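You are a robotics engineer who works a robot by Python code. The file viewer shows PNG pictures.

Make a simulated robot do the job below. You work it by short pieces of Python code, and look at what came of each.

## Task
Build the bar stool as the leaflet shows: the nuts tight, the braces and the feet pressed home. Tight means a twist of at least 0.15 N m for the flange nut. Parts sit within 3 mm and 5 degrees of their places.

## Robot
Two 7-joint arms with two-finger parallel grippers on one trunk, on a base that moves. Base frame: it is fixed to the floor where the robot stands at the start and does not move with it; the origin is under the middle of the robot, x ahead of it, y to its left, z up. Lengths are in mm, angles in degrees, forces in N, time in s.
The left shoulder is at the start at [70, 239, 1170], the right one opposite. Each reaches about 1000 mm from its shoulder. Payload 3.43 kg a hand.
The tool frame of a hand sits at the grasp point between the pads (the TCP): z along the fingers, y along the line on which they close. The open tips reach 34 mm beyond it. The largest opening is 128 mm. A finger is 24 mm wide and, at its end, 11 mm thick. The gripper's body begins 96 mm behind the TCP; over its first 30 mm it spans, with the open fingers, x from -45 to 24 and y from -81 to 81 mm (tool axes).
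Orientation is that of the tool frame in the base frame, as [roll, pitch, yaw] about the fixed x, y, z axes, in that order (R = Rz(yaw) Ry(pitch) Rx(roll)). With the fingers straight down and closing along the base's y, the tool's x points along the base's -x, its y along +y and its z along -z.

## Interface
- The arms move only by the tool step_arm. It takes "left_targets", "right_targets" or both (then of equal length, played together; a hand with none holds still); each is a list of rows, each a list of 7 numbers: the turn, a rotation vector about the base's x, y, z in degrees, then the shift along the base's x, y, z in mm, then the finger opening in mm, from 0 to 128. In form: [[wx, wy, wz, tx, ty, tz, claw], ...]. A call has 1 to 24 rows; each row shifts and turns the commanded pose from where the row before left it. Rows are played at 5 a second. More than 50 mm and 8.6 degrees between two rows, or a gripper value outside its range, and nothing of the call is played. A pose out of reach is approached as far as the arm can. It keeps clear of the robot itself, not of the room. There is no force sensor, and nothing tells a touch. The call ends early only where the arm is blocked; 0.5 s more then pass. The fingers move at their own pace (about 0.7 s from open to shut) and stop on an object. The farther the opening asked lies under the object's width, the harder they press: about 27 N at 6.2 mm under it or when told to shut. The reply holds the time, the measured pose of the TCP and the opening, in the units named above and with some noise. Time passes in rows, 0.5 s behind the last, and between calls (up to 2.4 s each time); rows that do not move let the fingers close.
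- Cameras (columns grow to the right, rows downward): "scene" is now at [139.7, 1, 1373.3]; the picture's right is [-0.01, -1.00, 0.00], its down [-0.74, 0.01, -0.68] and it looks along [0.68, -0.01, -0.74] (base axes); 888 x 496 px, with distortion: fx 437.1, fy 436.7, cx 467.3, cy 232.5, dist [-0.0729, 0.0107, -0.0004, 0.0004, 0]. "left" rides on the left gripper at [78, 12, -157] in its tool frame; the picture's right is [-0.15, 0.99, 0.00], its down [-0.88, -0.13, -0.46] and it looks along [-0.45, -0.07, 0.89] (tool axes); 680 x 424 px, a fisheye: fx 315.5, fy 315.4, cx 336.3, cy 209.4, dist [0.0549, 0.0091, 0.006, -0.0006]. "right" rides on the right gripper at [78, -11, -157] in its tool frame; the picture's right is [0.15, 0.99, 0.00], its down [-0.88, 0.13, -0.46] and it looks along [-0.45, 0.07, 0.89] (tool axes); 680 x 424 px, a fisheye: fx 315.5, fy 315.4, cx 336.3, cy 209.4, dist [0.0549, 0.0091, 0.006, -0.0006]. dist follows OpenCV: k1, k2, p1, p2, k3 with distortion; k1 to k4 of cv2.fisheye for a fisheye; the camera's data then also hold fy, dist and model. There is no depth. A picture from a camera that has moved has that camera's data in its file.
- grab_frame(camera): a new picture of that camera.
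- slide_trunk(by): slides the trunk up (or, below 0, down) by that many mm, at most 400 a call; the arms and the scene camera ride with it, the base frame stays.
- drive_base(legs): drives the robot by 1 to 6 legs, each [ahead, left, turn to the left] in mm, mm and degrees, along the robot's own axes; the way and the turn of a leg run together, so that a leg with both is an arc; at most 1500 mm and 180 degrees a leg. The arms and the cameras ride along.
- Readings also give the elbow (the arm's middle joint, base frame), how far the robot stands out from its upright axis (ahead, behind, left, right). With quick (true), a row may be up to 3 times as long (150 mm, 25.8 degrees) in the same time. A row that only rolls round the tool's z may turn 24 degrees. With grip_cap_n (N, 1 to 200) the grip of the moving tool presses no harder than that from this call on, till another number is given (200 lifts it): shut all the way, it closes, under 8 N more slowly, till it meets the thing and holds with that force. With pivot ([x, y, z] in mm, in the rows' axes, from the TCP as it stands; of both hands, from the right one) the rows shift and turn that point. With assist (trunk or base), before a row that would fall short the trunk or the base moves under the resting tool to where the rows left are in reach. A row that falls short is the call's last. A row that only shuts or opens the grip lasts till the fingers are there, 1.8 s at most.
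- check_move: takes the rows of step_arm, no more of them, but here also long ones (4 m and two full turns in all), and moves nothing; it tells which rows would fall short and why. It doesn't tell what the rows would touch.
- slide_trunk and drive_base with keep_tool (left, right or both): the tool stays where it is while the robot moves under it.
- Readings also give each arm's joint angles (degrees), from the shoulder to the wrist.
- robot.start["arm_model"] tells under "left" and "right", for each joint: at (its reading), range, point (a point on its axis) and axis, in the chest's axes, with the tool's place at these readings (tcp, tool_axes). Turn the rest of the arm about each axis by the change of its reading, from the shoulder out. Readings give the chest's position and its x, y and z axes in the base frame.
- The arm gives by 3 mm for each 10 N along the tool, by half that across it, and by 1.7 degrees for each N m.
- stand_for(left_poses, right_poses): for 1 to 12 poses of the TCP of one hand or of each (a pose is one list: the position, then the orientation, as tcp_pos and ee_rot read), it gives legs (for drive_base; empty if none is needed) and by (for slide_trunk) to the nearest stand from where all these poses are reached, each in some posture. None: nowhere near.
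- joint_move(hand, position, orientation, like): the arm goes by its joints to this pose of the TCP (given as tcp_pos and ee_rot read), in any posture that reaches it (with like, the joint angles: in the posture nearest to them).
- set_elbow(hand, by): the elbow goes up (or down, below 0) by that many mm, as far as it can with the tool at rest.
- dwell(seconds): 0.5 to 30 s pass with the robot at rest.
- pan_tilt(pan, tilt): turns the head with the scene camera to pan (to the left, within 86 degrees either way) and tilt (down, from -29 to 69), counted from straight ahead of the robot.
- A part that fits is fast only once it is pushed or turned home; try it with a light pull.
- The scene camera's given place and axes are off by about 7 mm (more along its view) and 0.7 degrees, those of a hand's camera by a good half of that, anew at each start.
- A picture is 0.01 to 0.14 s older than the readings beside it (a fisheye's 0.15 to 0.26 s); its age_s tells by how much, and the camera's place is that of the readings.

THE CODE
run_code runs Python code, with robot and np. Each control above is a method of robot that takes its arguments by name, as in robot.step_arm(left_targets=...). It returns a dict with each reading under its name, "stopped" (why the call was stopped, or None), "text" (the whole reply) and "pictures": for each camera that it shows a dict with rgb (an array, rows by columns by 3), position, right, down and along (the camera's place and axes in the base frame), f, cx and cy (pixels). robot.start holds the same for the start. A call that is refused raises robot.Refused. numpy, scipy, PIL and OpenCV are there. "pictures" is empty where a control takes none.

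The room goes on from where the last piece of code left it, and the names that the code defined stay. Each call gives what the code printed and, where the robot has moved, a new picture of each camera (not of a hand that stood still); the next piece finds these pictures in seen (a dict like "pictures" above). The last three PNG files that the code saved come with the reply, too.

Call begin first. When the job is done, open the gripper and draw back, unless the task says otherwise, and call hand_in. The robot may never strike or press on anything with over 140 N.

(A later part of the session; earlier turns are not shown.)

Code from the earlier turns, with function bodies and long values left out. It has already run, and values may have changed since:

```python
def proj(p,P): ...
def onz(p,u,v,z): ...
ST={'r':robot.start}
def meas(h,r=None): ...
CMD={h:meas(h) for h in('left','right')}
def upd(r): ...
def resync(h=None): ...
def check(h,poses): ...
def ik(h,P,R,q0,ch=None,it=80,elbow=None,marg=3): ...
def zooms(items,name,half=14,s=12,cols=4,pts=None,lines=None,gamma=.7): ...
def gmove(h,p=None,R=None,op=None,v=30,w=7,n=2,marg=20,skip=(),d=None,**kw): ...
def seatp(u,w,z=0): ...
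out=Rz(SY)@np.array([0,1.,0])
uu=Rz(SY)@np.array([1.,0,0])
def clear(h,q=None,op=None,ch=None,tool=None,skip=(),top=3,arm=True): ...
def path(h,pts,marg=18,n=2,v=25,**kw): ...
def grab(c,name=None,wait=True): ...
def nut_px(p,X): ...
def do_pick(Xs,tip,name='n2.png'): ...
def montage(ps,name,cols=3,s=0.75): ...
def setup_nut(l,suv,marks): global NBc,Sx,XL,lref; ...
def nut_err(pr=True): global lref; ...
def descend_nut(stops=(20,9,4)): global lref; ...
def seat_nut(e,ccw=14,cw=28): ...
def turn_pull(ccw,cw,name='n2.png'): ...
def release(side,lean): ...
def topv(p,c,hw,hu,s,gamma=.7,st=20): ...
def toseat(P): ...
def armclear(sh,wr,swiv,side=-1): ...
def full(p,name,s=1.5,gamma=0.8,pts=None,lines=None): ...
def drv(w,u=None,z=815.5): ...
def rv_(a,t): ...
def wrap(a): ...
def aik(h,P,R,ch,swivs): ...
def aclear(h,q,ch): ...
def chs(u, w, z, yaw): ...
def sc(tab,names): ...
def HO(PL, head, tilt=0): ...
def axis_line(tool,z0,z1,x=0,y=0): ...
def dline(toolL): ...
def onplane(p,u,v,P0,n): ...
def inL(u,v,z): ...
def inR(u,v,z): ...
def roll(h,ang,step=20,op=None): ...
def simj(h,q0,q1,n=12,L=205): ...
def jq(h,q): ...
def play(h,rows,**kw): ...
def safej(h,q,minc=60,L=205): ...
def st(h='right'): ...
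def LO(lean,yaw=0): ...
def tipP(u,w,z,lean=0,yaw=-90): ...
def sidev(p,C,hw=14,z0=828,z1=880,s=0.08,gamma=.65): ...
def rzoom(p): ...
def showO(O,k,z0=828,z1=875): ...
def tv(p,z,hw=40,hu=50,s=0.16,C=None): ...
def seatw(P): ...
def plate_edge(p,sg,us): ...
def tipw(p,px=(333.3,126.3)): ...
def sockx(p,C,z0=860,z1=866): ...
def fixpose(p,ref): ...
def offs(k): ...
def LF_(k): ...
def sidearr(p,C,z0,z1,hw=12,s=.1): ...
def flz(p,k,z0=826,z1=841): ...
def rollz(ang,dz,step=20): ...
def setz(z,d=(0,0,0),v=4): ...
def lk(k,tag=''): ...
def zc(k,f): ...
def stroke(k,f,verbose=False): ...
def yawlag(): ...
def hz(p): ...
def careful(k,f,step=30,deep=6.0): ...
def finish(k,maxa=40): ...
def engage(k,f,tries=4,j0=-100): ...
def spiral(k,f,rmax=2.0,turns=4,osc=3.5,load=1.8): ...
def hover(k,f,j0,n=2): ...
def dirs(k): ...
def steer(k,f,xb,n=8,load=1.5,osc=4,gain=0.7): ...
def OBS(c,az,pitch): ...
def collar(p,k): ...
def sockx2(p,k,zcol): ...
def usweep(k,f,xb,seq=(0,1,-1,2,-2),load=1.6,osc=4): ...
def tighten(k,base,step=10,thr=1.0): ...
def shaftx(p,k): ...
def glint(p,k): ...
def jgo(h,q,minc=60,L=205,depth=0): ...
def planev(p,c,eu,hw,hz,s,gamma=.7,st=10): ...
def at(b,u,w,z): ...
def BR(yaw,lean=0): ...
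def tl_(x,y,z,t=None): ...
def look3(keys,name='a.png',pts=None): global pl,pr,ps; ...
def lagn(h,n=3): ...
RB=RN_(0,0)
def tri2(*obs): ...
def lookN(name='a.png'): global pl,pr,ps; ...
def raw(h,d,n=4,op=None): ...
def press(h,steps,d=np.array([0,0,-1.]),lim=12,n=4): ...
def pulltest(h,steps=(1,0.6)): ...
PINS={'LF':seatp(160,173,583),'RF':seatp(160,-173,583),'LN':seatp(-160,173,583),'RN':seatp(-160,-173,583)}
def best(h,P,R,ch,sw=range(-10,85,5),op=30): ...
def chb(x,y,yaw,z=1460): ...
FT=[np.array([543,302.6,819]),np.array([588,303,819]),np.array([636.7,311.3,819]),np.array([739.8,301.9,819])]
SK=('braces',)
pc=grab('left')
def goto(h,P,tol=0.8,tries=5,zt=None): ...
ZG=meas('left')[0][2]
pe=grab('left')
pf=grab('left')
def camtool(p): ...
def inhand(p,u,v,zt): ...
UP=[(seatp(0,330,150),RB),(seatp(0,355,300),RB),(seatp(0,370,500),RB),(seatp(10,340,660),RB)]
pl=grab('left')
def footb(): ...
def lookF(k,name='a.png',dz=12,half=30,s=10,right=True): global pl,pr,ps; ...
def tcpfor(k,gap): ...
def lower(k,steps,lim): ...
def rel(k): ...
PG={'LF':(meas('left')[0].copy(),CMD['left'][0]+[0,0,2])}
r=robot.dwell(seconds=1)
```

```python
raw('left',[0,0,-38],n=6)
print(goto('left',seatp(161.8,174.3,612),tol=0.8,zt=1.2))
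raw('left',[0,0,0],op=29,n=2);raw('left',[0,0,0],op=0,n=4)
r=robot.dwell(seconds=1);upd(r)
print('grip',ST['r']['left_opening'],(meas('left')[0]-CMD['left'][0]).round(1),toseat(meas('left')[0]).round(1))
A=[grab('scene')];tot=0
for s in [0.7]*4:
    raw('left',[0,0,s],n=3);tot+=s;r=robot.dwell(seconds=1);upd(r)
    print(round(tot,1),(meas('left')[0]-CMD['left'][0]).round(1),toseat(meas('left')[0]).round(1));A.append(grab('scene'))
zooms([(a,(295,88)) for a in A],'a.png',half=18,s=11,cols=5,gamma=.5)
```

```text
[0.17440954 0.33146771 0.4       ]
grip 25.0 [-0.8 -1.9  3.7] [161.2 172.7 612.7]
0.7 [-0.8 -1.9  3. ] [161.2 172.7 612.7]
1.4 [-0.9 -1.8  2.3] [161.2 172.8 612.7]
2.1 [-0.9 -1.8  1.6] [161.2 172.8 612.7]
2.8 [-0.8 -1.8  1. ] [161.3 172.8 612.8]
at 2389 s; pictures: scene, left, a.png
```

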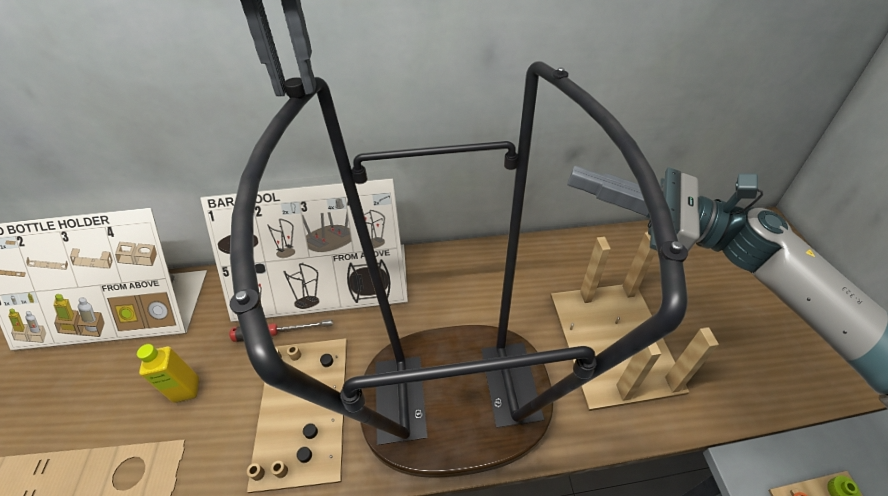

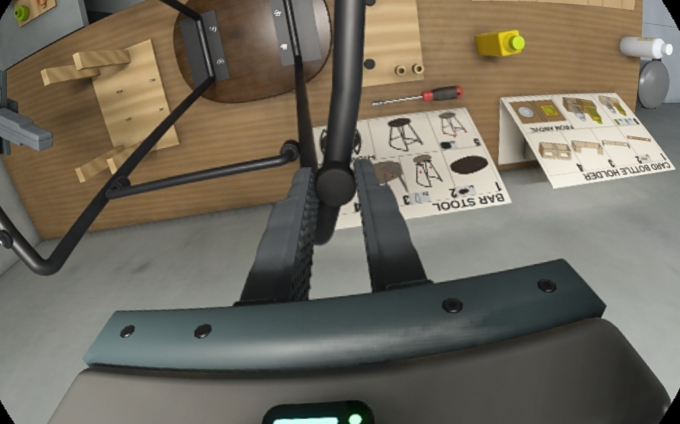

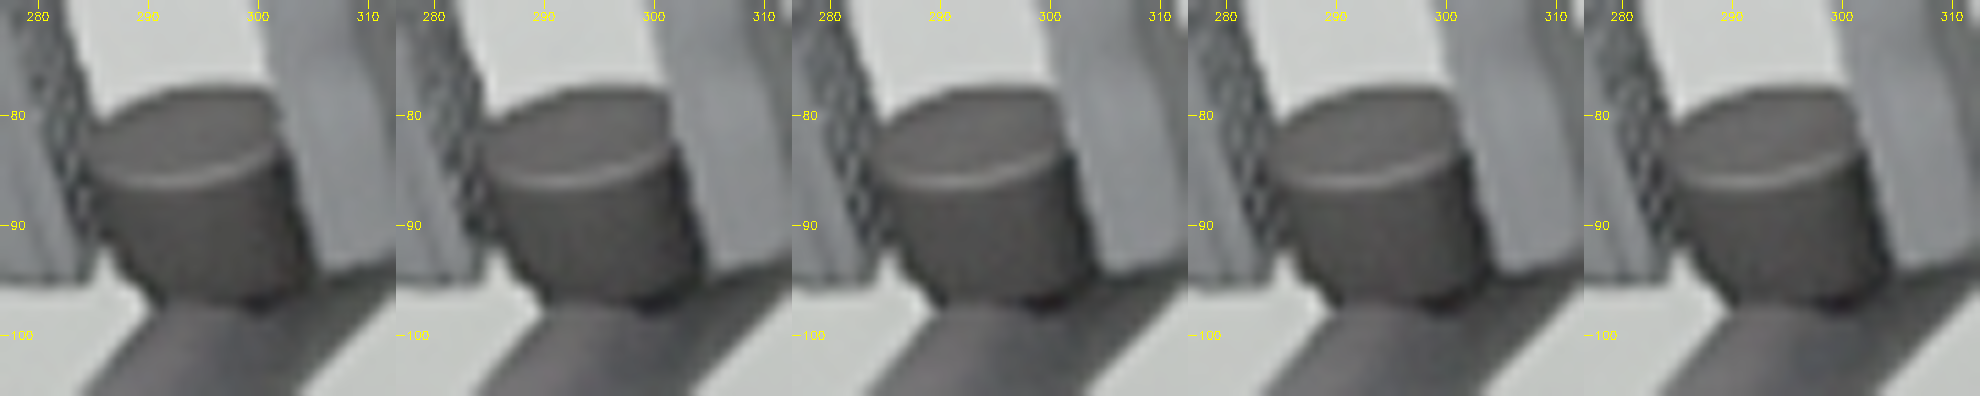

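```python
raw('left',[0,0,-3.3],n=3)
raw('left',[0,0,0],op=40,n=3)
raw('left',[0,0,24],n=6)
raw('left',-uu*1.0,op=0,n=4)
print('free',(meas('left')[0]-CMD['left'][0]).round(1),toseat(meas('left')[0]).round(1))
press('left',[9,5,4,3,2,2],lim=15)
raw('left',[0,0,50],n=10)
BACK=[(seatp(120,260,675),RB),(seatp(10,340,660),RB),(seatp(0,370,500),RB),(seatp(0,350,300),RB)]
ok=path('left',BACK,skip=SK)
def hoverfoot(F,R=None,op=42):
    global pc
    R=RB if R is None else R
    r=gmove('left',F+[0,0,130]+out*20,R,op=op,marg=15,skip=SK)
    if r is None: return
    r=gmove('left',F+[0,0,60],R,op=op,marg=15,skip=SK);pc=grab('left')
    st('left');print(clear('left',skip=SK),(meas('left')[0]-F).round(1),proj(pc,F).round(1))
    zooms([(pc,F)],'a.png',half=40,s=10,cols=1,gamma=.6,pts=[F])
if ok: hoverfoot(FT[1])
```

```text
free [-0.8 -1.3  2.6] [160.3 173.3 635.1]
  lag [-1.  -0.7  4.1] [160.2 174.  627.6] [179.5, -0.1, -171.8] None
  lag [-1.7 -0.6  8.7] [159.5 174.2 627.2] [179.8, 0.3, -171.8] None
  lag [-1.7 -0.5 12.6] [159.5 174.3 627.1] [179.8, 0.3, -171.8] None
  lag [-1.8 -0.5 15.6] [159.4 174.3 627.1] [179.8, 0.4, -171.8] None
[118. 258. 678.] elb [-101.  505.  825.] [(87, ('finger', 'frame1')), (163, ('upper', 'frame1'))]
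[  6. 338. 664.] elb [-178.  602.  795.] [(129, ('finger', 'frame1')), (166, ('upper', 'frame1'))]
[ -2. 371. 504.] elb [-199.  650.  716.] [(96, ('body', 'frame1')), (140, ('finger', 'frame1'))]
[ -2. 349. 305.] elb [-158.  632.  654.] [(82, ('wrist', 'frame1')), (91, ('fore', 'frame1'))]
J [  70   49 -122  110   55  -53   86] elb [ 496  545 1338] tcp [585.3, 299.7, 883.3] [179.7, 0.0, -171.8] ch 1458.8
[(104, ('body', 'frame1')), (122, ('wrist', 'frame1')), (134, ('finger', 'frame1'))] [-1.  -1.7 64.3] [[335.3 168. ]]
at 2425 s; pictures: scene, left, a.png
```

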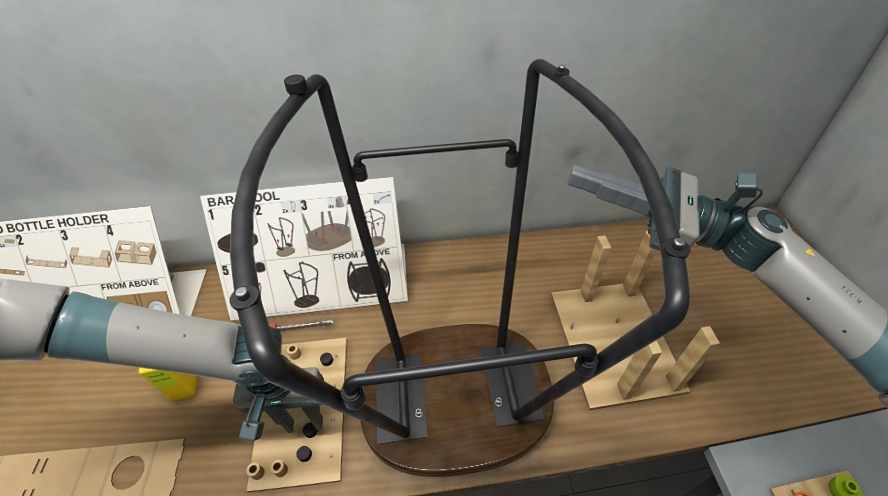

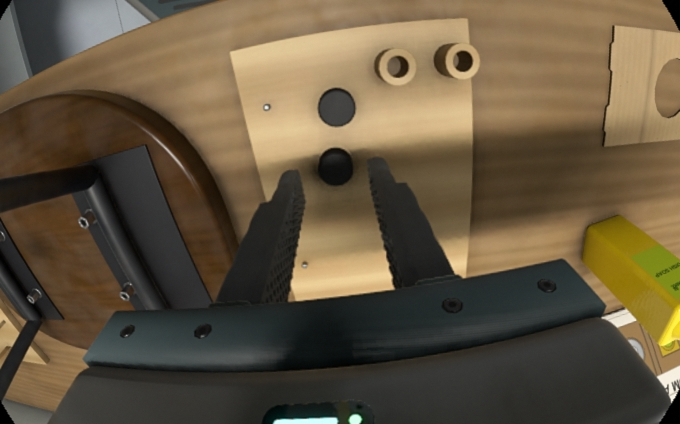

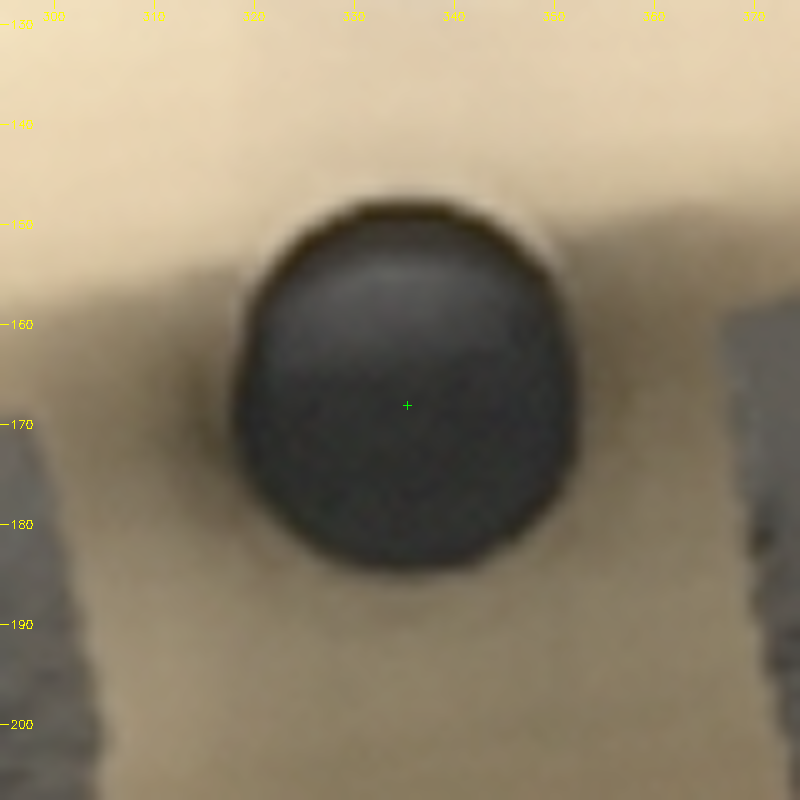

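```python
def gripfoot(F):
    global ZG,pe,pf
    raw('left',F+[0,0,32]-meas('left')[0],n=6)
    print(goto('left',F+[0,0,24],zt=1.0))
    raw('left',[0,0,0],op=29,n=2);raw('left',[0,0,0],op=0,n=4)
    r=robot.dwell(seconds=0.5);upd(r)
    print('grip',ST['r']['left_opening'],(meas('left')[0]-F).round(1));ZG=meas('left')[0][2]-819
    pe=grab('left')
    raw('left',[0,0,25],n=6)
    pf=grab('left');print(ST['r']['left_opening'])
    zooms([(p,(335,185)) for p in (pe,pf)],'a.png',half=35,s=12,cols=2,gamma=.5)
F=onz(pc,335.2,168.6,819);gripfoot(F)
```

```text
[-0.31450744 -0.90189468  1.2       ]
grip 25.0 [-0.5 -0.7 24.7]
25.0
at 2436 s; pictures: scene, left, a.png
```

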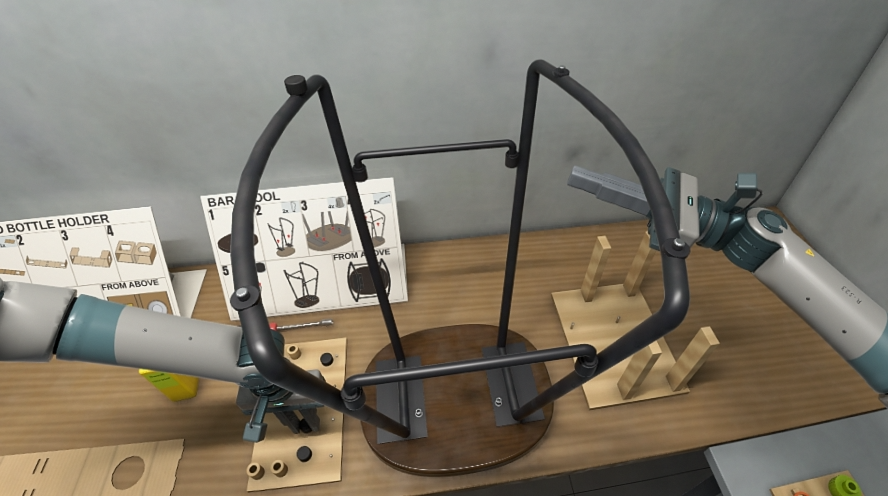

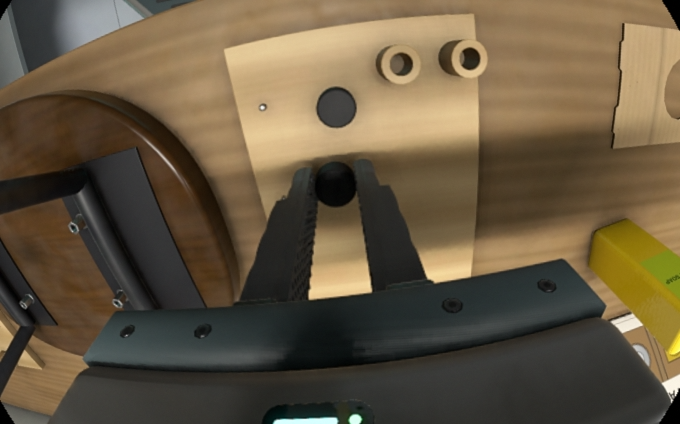

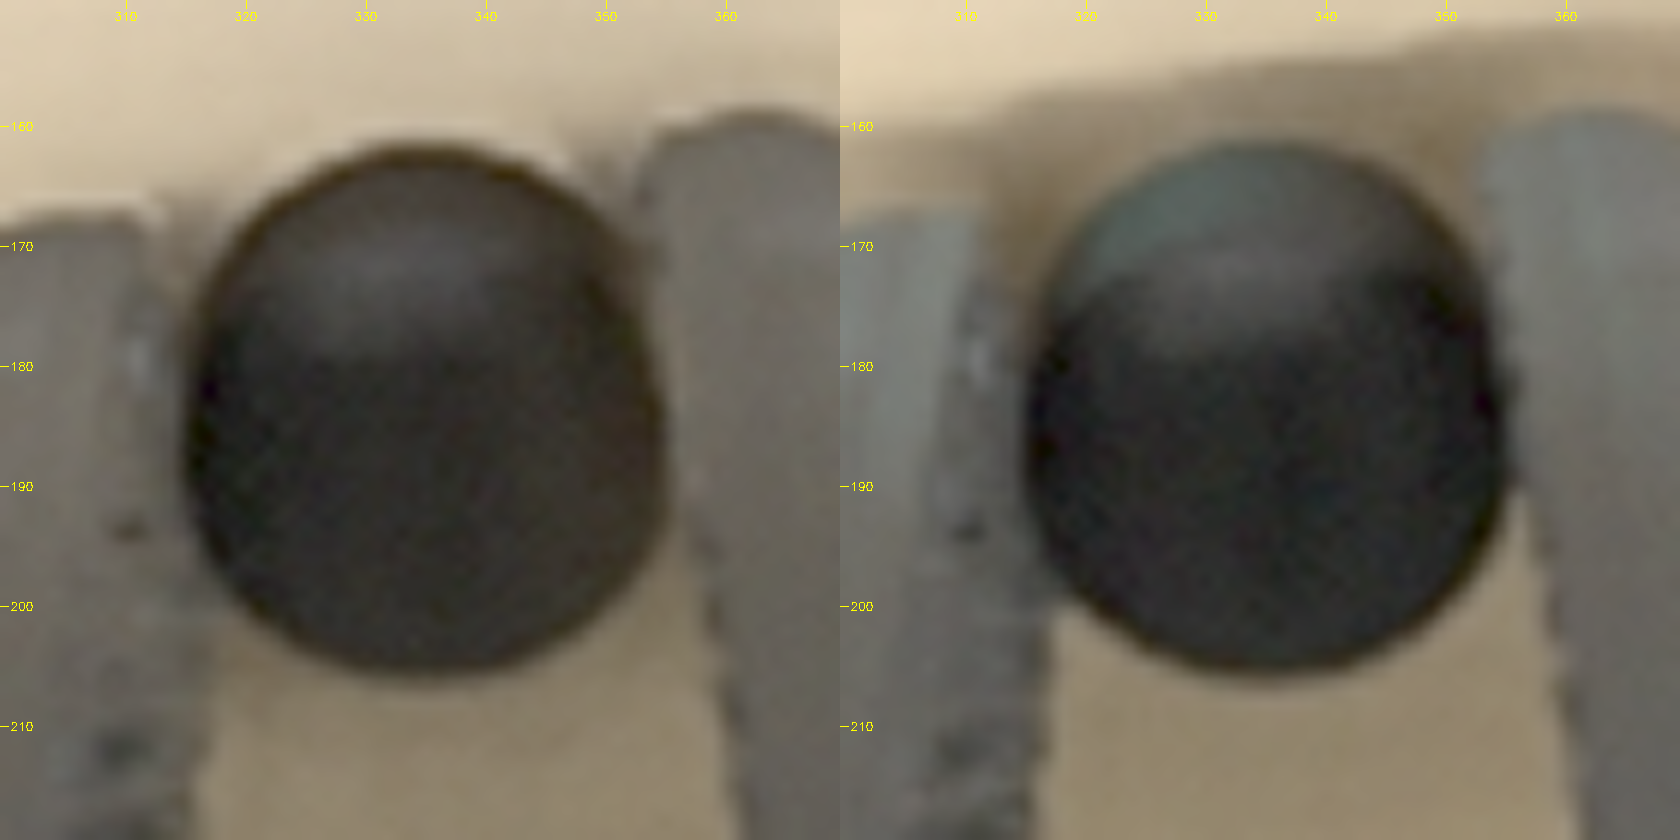

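```python
FH=inhand(pf,335.1,187.3,ZG);print(FH)
ok=path('left',UP[:3]+[(seatp(10,340,680),RB)],skip=SK)
st('left')
r=robot.pan_tilt(pan=-70,tilt=50);upd(r)
p1=grab('scene');full(p1,'a.png')
r=robot.pan_tilt(pan=0,tilt=45);upd(r)
print({k:v for k,v in ST['r'].items() if 'stand' in k or 'out' in k})
```

```text
[ 1.80916751  1.37891264 24.7       ]
[ -0. 330. 153.] elb [-112.  587.  580.] [(92, ('finger', 'braces')), (156, ('wrist', 'frame1'))]
[ -2. 354. 302.] elb [-160.  634.  648.] [(88, ('wrist', 'frame1')), (97, ('fore', 'frame1'))]
[ -2. 370. 502.] elb [-200.  646.  707.] [(94, ('body', 'frame1')), (126, ('finger', 'frame1'))]
[  7. 338. 682.] elb [-172.  599.  797.] [(128, ('finger', 'frame1')), (167, ('upper', 'frame1'))]
J [ 133   58 -100  108  120 -109   61] elb [ 409  587 1628] tcp [624.1, 355.3, 1512.3] [179.8, 0.0, -171.9] ch 1457.7
{'stands out': [650.0, 299.0, 665.0, 645.0]}
at 2455 s; pictures: scene, left, a.png
```

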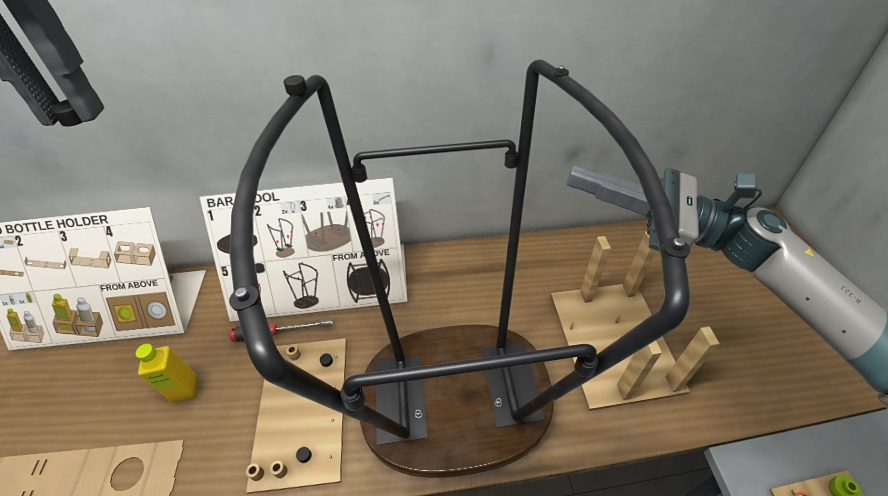

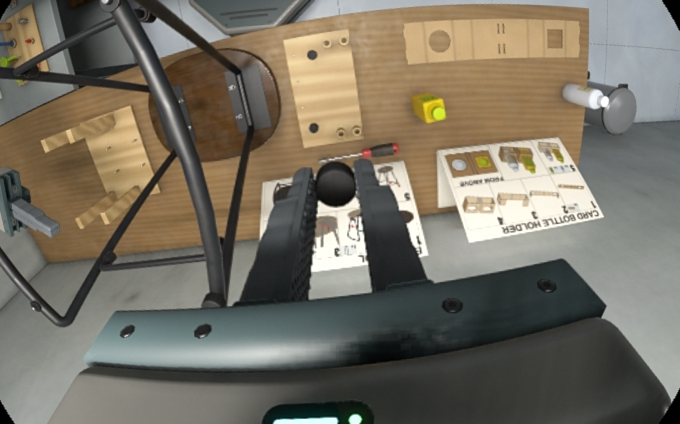

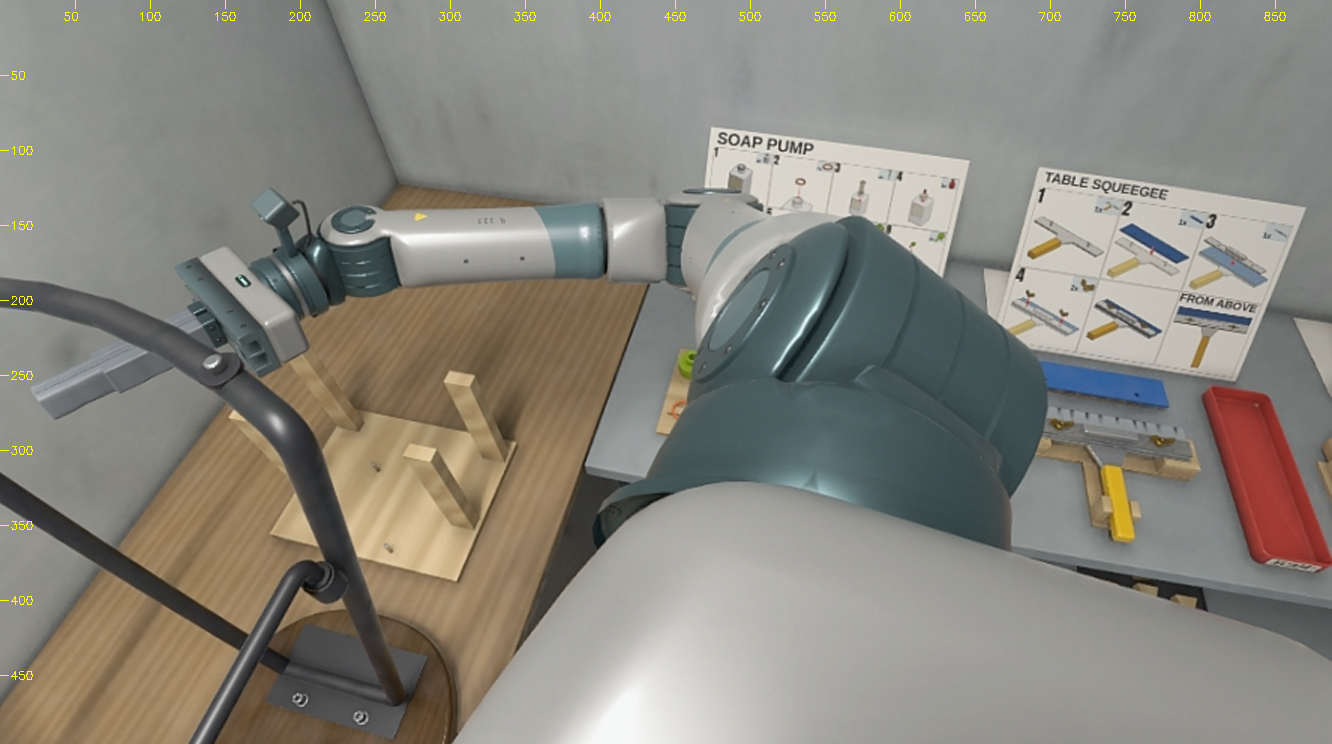

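```python
r=robot.drive_base(legs=[[0,-110,0]]);upd(r);print(r['stopped']);resync()
print(ST['r']['chest position'],toseat(meas('left')[0]),toseat(meas('right')[0]),clear('left'),clear('right'))
PINS['RF']=seatp(161.5,-173,581.6);PINS['RN']=seatp(-162,-174,581.6)
ok=path('left',[(seatp(0,100,690),RB),(seatp(40,-20,690),RB)],skip=SK)
st('left')
print(check('left',[(seatp(120,-120,680),RB),(PINS['RF']+[0,0,85],RB),(PINS['RF']+[0,0,25],RB)])['text'])
q,e=ik('left',PINS['RF']+[0,0,25],RB,ST['r']['left_joint angles']);print(q.round(),e,clear('left',q=q,top=6))
```

```text
None
[156.0, -106.4, 1456.5] [ -5.46338185 232.58748954 681.7       ] [  60.1502677  -317.95070078  452.2       ] [(73, ('finger', 'frame1')), (130, ('upper', 'frame1')), (203, ('body', 'frame1'))] [(118, ('finger', 'frame2')), (190, ('body', 'frame2')), (190, ('wrist', 'posts'))]
[ -2.  98. 690.] elb [-134.  400.  844.] [(114, ('finger', 'frame1')), (121, ('upper', 'frame1'))]
[ 37. -22. 692.] elb [-89. 290. 868.] [(107, ('upper', 'frame1')), (171, ('finger', 'frame2'))]
J [128  27 -98  92 124 -98  74] elb [ 536  294 1698] tcp [705.9, 3.3, 1522.1] [179.8, 0.0, -171.6] ch 1458.8
every row is in reach
every row is in reach
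[ 114.    2. -102.   54.  116.  -95.   59.] 3.2893523641629304e-06 [(0, ('finger', 'frame2')), (71, ('upper', 'frame1')), (128, ('body', 'frame2')), (178, ('flange', 'frame2')), (179, ('cam', 'frame2')), (190, ('elbow', 'frame1'))]
at 2464 s; pictures: scene, right, left
```

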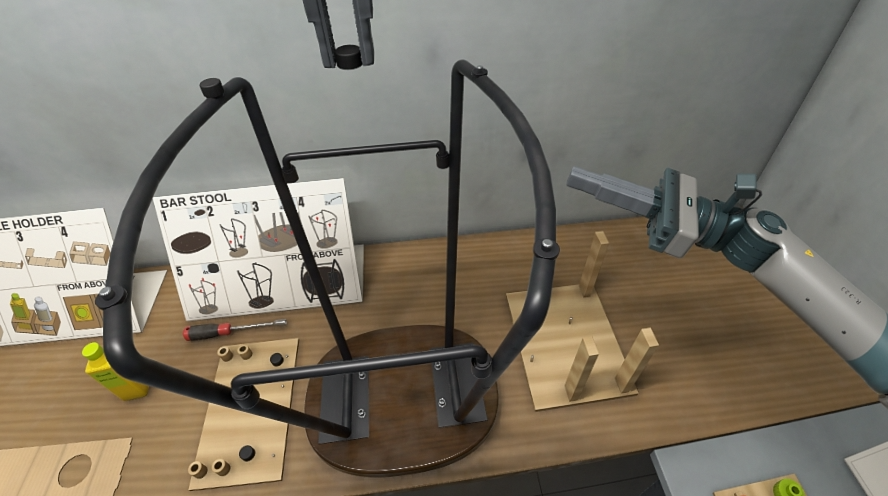

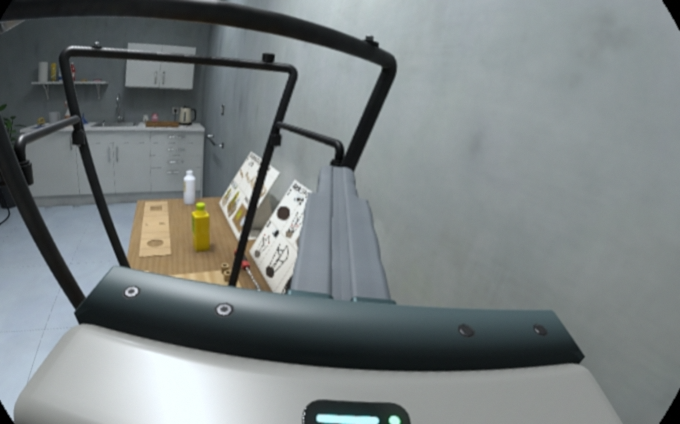

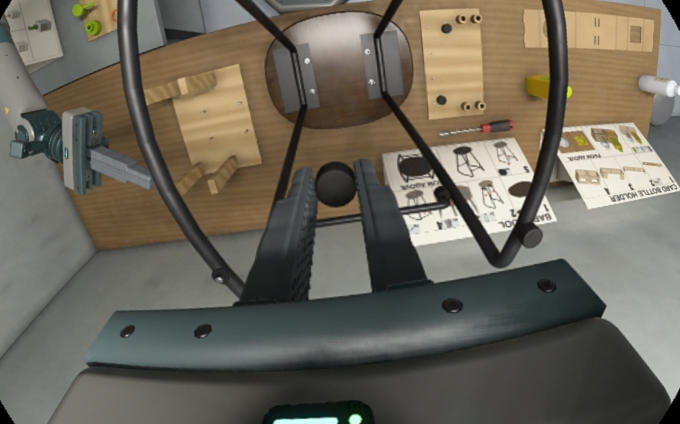

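```python
P,R=OBS((70,-460,580),72,-8)
q,e=ik('right',P,R,ST['r']['right_joint angles']);print(q.round(),e,clear('right',q=q))
r=gmove('right',P,R,marg=25);st('right')
ok=path('left',[(seatp(120,-120,685),RB),(PINS['RF']+[0,0,88],RB)],skip=SK)
st('left')
lookF('RF',dz=20,half=40,s=8)
```

```text
[ 48.  44. -43.  90. -30.  49. -80.] 7.0962969714741685e-06 [(66, ('finger', 'frame2')), (160, ('body', 'frame2')), (218, ('flange', 'frame2'))]
J [ 47  45 -42  92 -31  49 -79] elb [ 471 -637 1260] tcp [814.5, -261.9, 1354.4] [-0.6, -82.0, -99.3] ch 1459.6
[ 117. -122.  687.] elb [-57. 164. 851.] [(87, ('finger', 'frame2')), (88, ('upper', 'frame1'))]
[ 160. -175.  670.] elb [-54.  79. 826.] [(61, ('finger', 'frame2')), (79, ('upper', 'frame1'))]
J [ 118   -1 -100   46  117 -102   56] elb [ 601   91 1656] tcp [848.9, -130.8, 1499.8] [179.7, 0.0, -171.8] ch 1456.8
foot bottom - pin top (seat axes) [-3.8  0.  50.8] [179.8, 0.0, -171.8]
at 2474 s; pictures: scene, right, left, a.png
```

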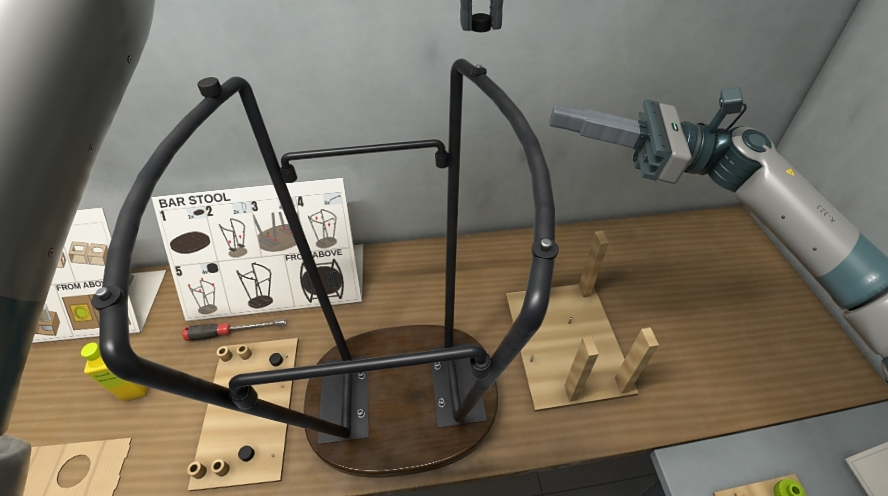

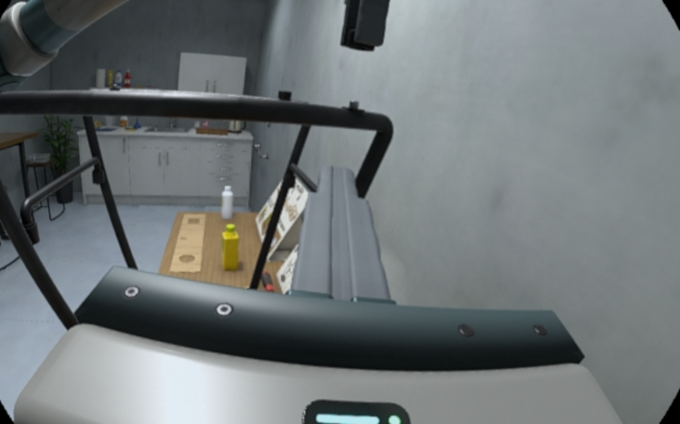

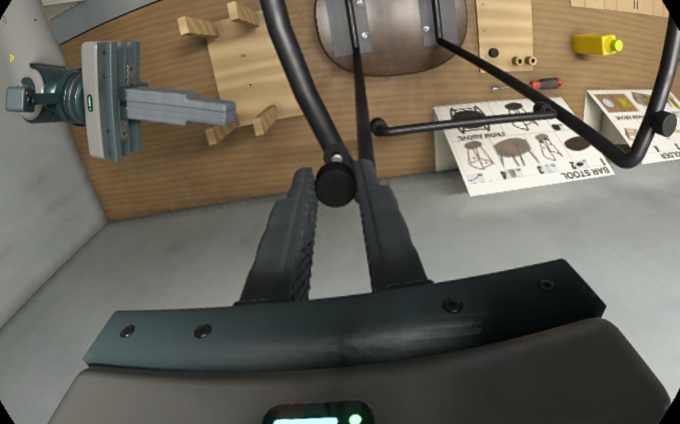

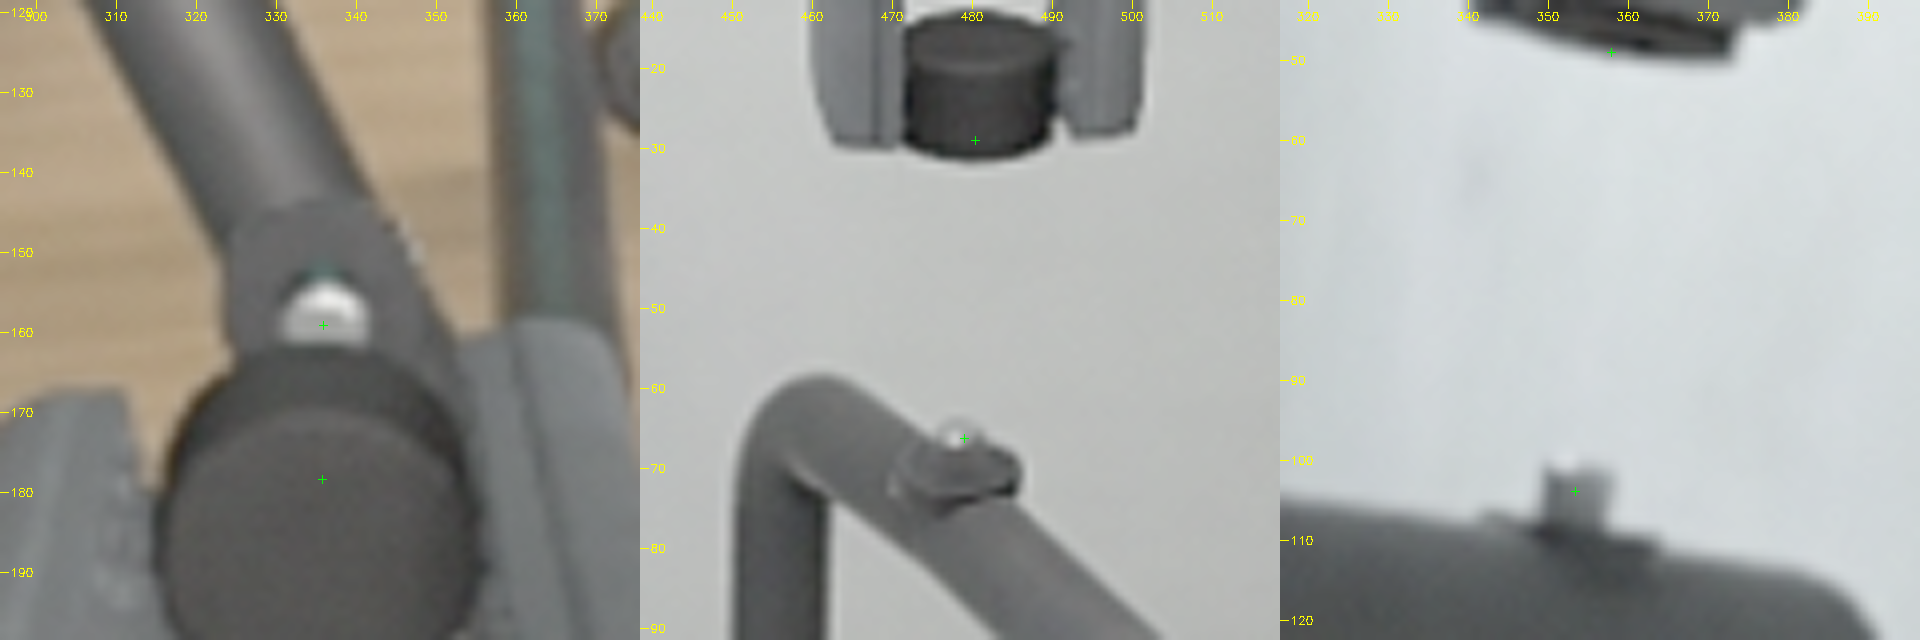

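```python
X=onz(pl,336.1,158.8,PINS['RF'][2]);print(toseat(X).round(1));PINS['RF']=X
print(goto('left',tcpfor('RF',45),zt=2))
lookF('RF',dz=20,half=30,s=10,name='a.png');plA=pl
raw('left',[0,0,-36],n=8)
print(goto('left',tcpfor('RF',4),tol=0.7,zt=1.5))
lookF('RF',dz=3,half=22,s=14,name='b.png')
```

```text
[ 161.2 -172.9  581.6]
[-0.64043052  0.18368968 -0.19495702]
foot bottom - pin top (seat axes) [-0.6  0.3 44.8] [179.8, 0.0, -171.9]
[ 0.06173154 -0.51281088 -0.79495702]
foot bottom - pin top (seat axes) [-0.2 -0.6  3.5] [179.8, 0.0, -171.9]
at 2483 s; pictures: scene, left, a.png, b.png
```

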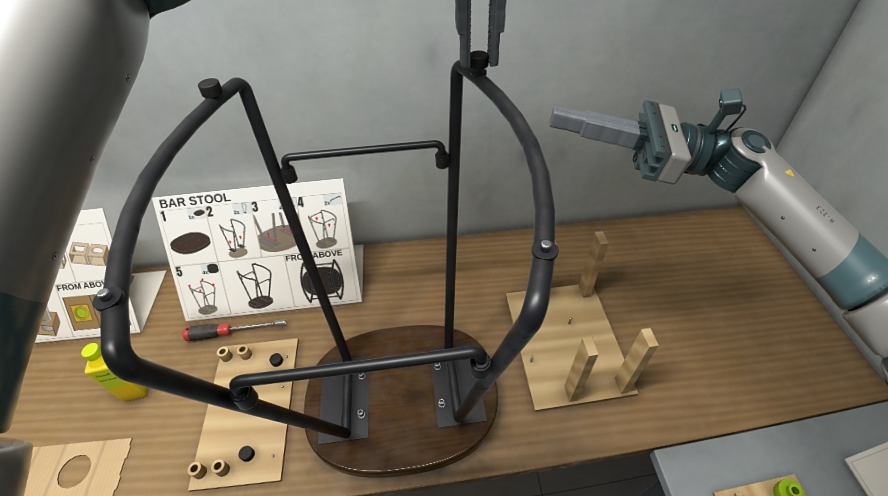

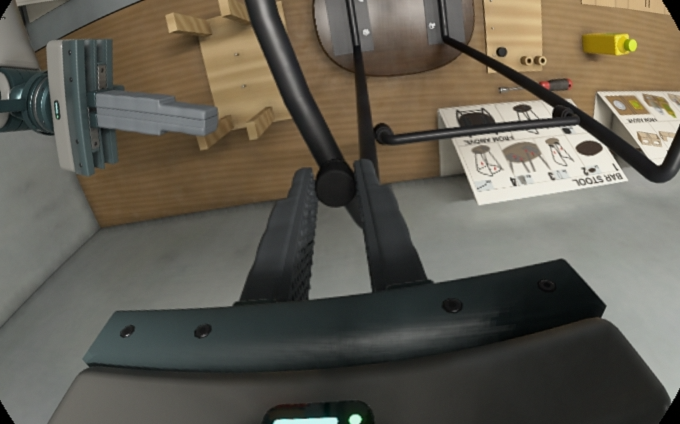

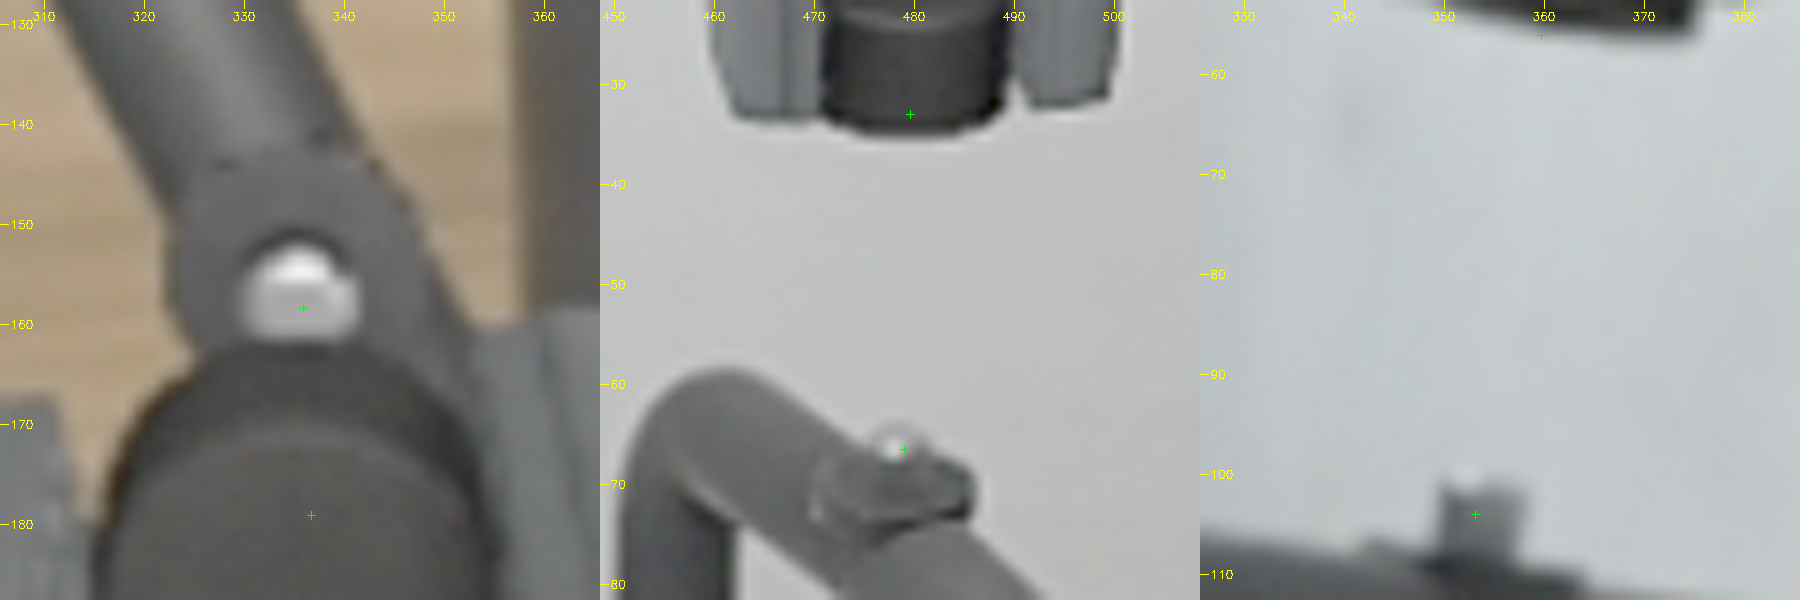

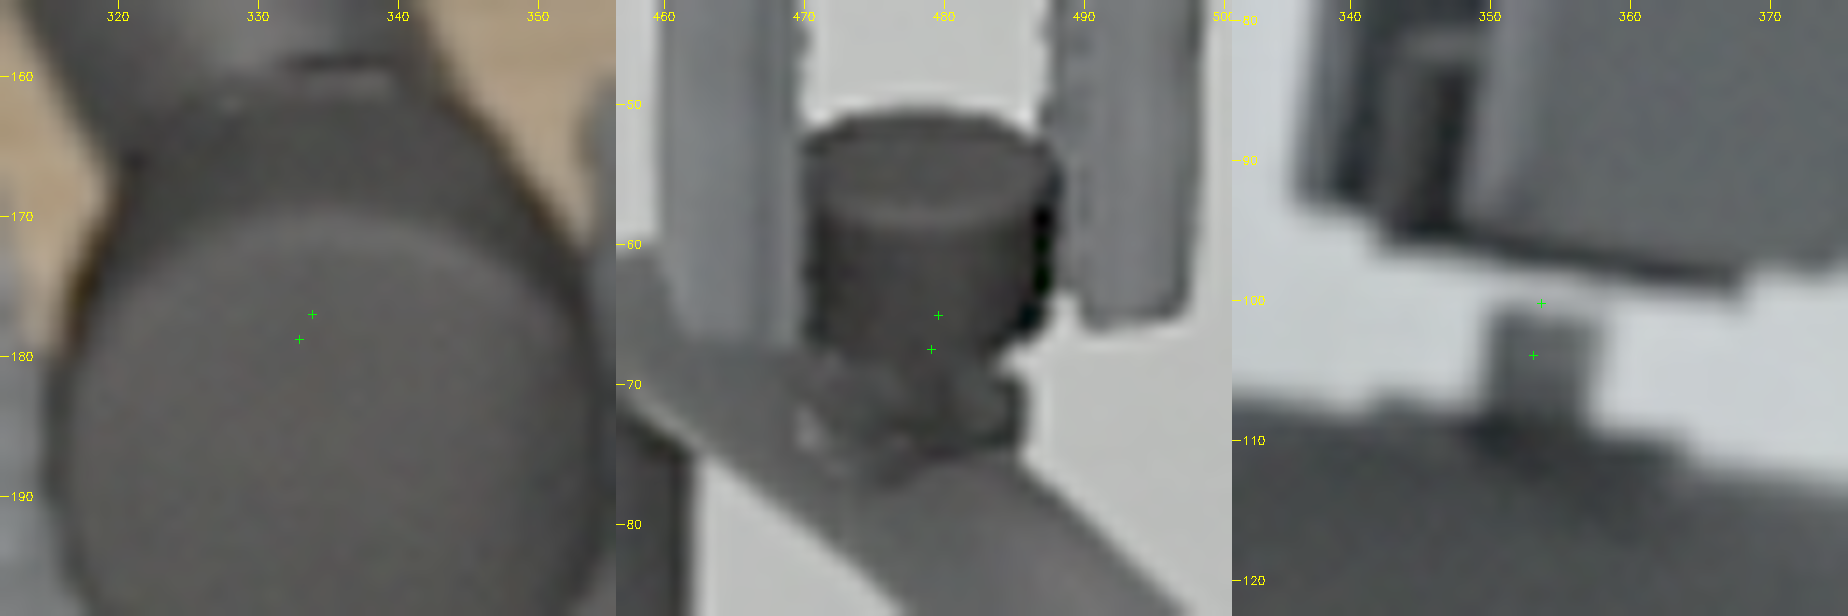

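```python
print((meas('left')[0]-CMD['left'][0]).round(1))
def lower(k,steps,lim,d0=None):
    for i,s in enumerate(steps):
        r=raw('left',np.array([0,0,-s])+(d0 if (i==0 and d0 is not None) else 0),n=3)
        lag=(meas('left')[0]-CMD['left'][0])
        print('  lag',lag.round(1),'rel',rel(k),ST['r']['left_ee_rot'],ST['r']['left_opening'],r['stopped'])
        if lag[2]>=lim or r['stopped']: break
lower('RF',[2,2,2,2,2,2],lim=3.0,d0=-uu*0.4+out*0.5)
lookF('RF',dz=0,half=22,s=14)
```

```text
[-2.3 -2.7  1.5]
  lag [-2.  -1.9  0.3] rel [-0.2  0.6  0.3] [179.8, 0.0, -171.9] 25.0 None
  lag [-2.1 -2.2  2.2] rel [-0.3  0.4  0.2] [179.7, 0.0, -171.9] 25.0 None
  lag [-2.5 -1.9 -0.2] rel [-0.6  0.7 -4.2] [179.8, 0.0, -171.9] 25.0 None
  lag [-1.8 -2.1 -0.1] rel [ 0.   0.5 -6.1] [179.7, 0.0, -171.8] 25.0 None
  lag [-1.6 -2.2  1.9] rel [ 0.1  0.3 -6.1] [179.8, -0.1, -171.8] 25.0 None
  lag [-2.1 -2.4  4. ] rel [-0.3  0.1 -6. ] [179.8, 0.0, -171.8] 25.0 None
foot bottom - pin top (seat axes) [-0.3  0.1 -6. ] [179.9, 0.0, -171.8]
at 2489 s; pictures: scene, left, a.png
```

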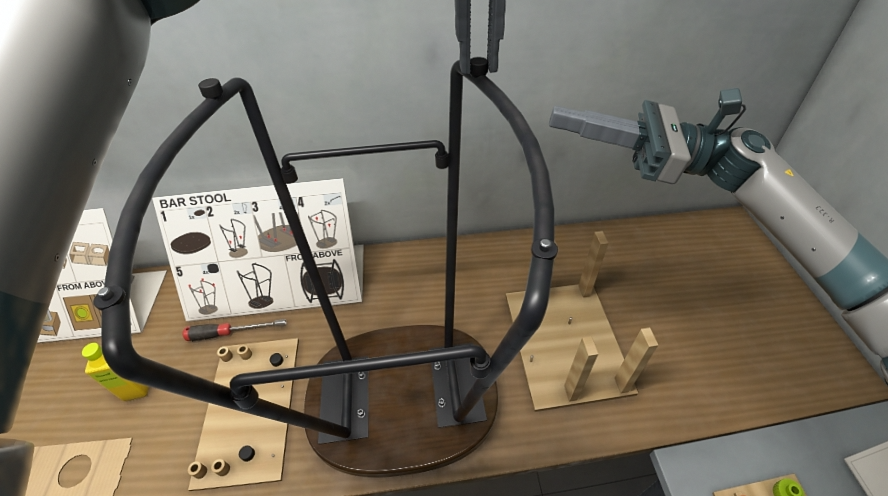

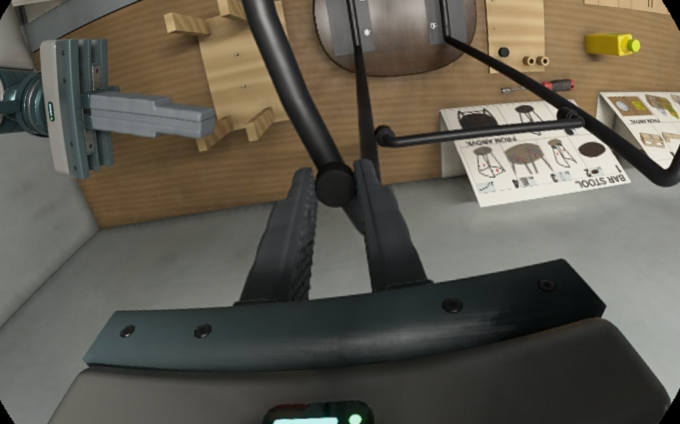

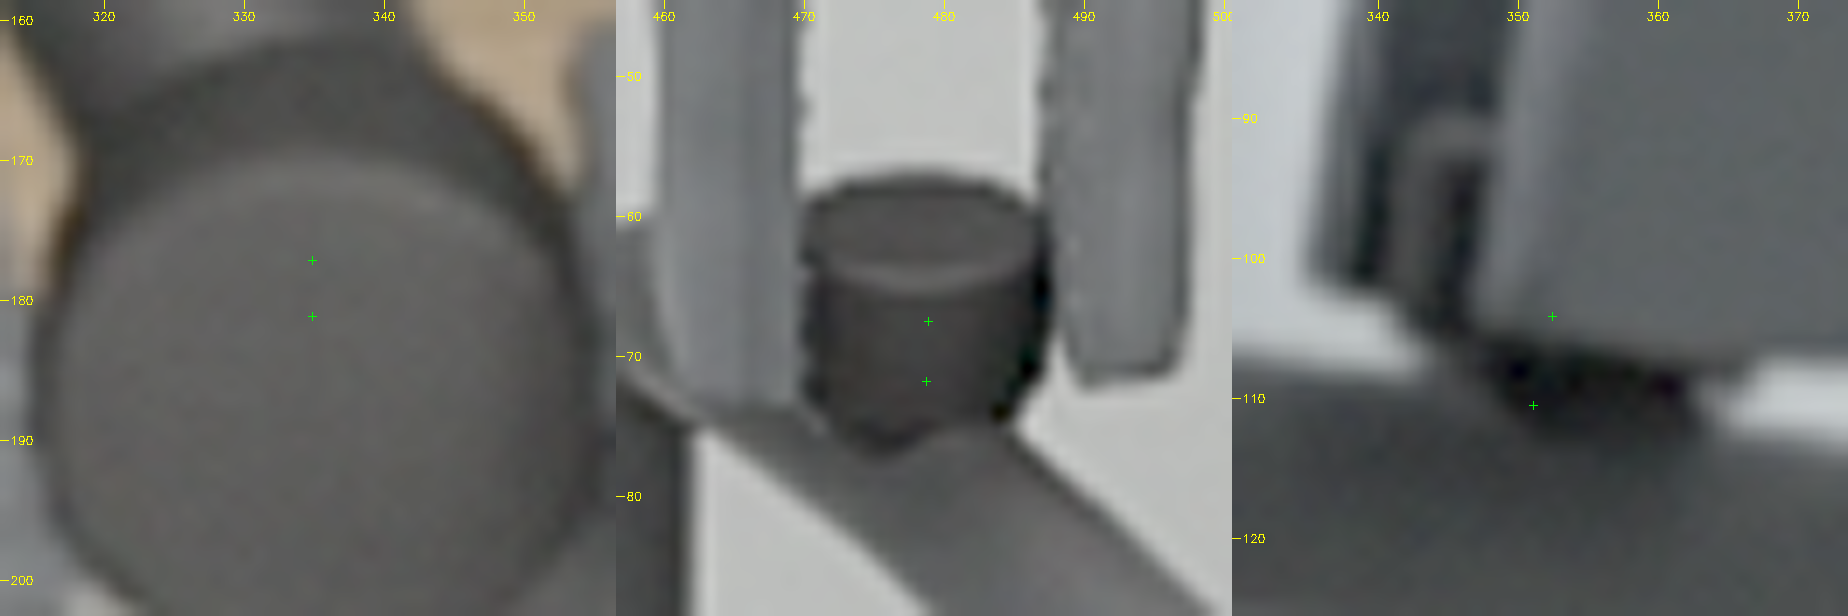

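```python
def tippress(force_mm=13.5,first=7):
    base=[]
    base.append((meas('left')[0]-CMD['left'][0])[2])
    raw('left',[0,0,-1],n=3);base.append((meas('left')[0]-CMD['left'][0])[2])
    raw('left',[0,0,-1],n=3);base.append((meas('left')[0]-CMD['left'][0])[2])
    b=np.mean(base);print(' base',round(b,1),toseat(meas('left')[0]).round(1))
    z0=None
    for s in [first,4,3,3,2,2,2,1.5,1.5]:
        r=raw('left',[0,0,-s],n=4);lag=(meas('left')[0]-CMD['left'][0])[2]-b;z=toseat(meas('left')[0])[2]
        print('  N',round(lag*3.33),toseat(meas('left')[0]).round(1),r['stopped'])
        if lag>4 and z0 is None: z0=z
        if z0 is not None and z<z0-2.0: print('GIVES WAY');break
        if lag>=force_mm-1 or r['stopped']: break
    r=robot.dwell(seconds=0.5);upd(r)
    raw('left',[0,0,seatp(0,0,636)[2]-b-CMD['left'][0][2]],n=8)
def finish(k,b):
    P=meas('left')[0].copy();R=meas('left')[1]
    lag=(P-CMD['left'][0])[2]-b
    raw('left',[0,0,-(6.5-lag)],n=4);print(' grip push',rel(k),(meas('left')[0]-CMD['left'][0]).round(1))
    raw('left',[0,0,6],n=4)
    raw('left',[0,0,0],op=40,n=3)
    raw('left',[0,0,seatp(0,0,636)[2]-meas('left')[0][2]],n=6)
    raw('left',R[:,0]*1.0,op=0,n=4)
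    tippress()
    raw('left',-R[:,0]*1.0,op=40,n=4)
    raw('left',[0,0,-23],n=6)
    print(goto('left',P*[1,1,0]+[0,0,seatp(0,0,613)[2]],tol=0.9,zt=1.3))
    raw('left',[0,0,0],op=29,n=2);raw('left',[0,0,0],op=0,n=4)
    r=robot.dwell(seconds=1);upd(r)
    print(' grip',ST['r']['left_opening'],toseat(meas('left')[0]).round(1))
    ok=pulltest('left',(0.8,0.7,0.7));print('holds',ok)
    raw('left',[0,0,0],op=40,n=3)
    raw('left',[0,0,seatp(0,0,636)[2]-meas('left')[0][2]],n=6)
    raw('left',R[:,0]*1.0,op=0,n=4)
    tippress()
    raw('left',[0,0,30],op=40,n=6)
    return ok
finish('RF',0.2)
lookF('RF',dz=3,half=22,s=14)
```

```text
grip push [-0.3  0.1 -6.1] [-2.1 -2.4  6.6]
 base 1.0 [ 163.4 -172.9  634.2]
  N 0 [ 162.6 -173.7  627.3] None
  N 14 [ 162.5 -173.5  627.3] None
  N 24 [ 162.6 -173.4  627.3] None
  N 33 [ 162.5 -173.3  627.2] None
  N 40 [ 162.3 -173.3  627.2] None
  N 47 [ 162.2 -173.3  627.2] None
[ 2.7 -1.4 -0.8]
 grip 25.0 [ 165.1 -175.   613. ]
  pull 0.8 [-0.1 -0.1  0. ]
  pull 1.5 [-0.1 -0.1  0. ]
  pull 2.2 [ 0.  -0.1  0.1]
holds True
 base 0.9 [ 162.5 -174.8  632.5]
  N 1 [ 163.3 -175.3  626.9] None
  N 13 [ 163.1 -175.7  626.5] None
  N 23 [ 162.9 -175.6  626.4] None
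  N 33 [ 162.8 -175.6  626.4] None
  N 37 [ 162.8 -175.9  625.7] None
  N 44 [ 162.7 -175.8  625.7] None
foot bottom - pin top (seat axes) [ 1.2  1.2 46.8] [179.8, 0.2, -171.7]
at 2539 s; pictures: scene, left, a.png
```

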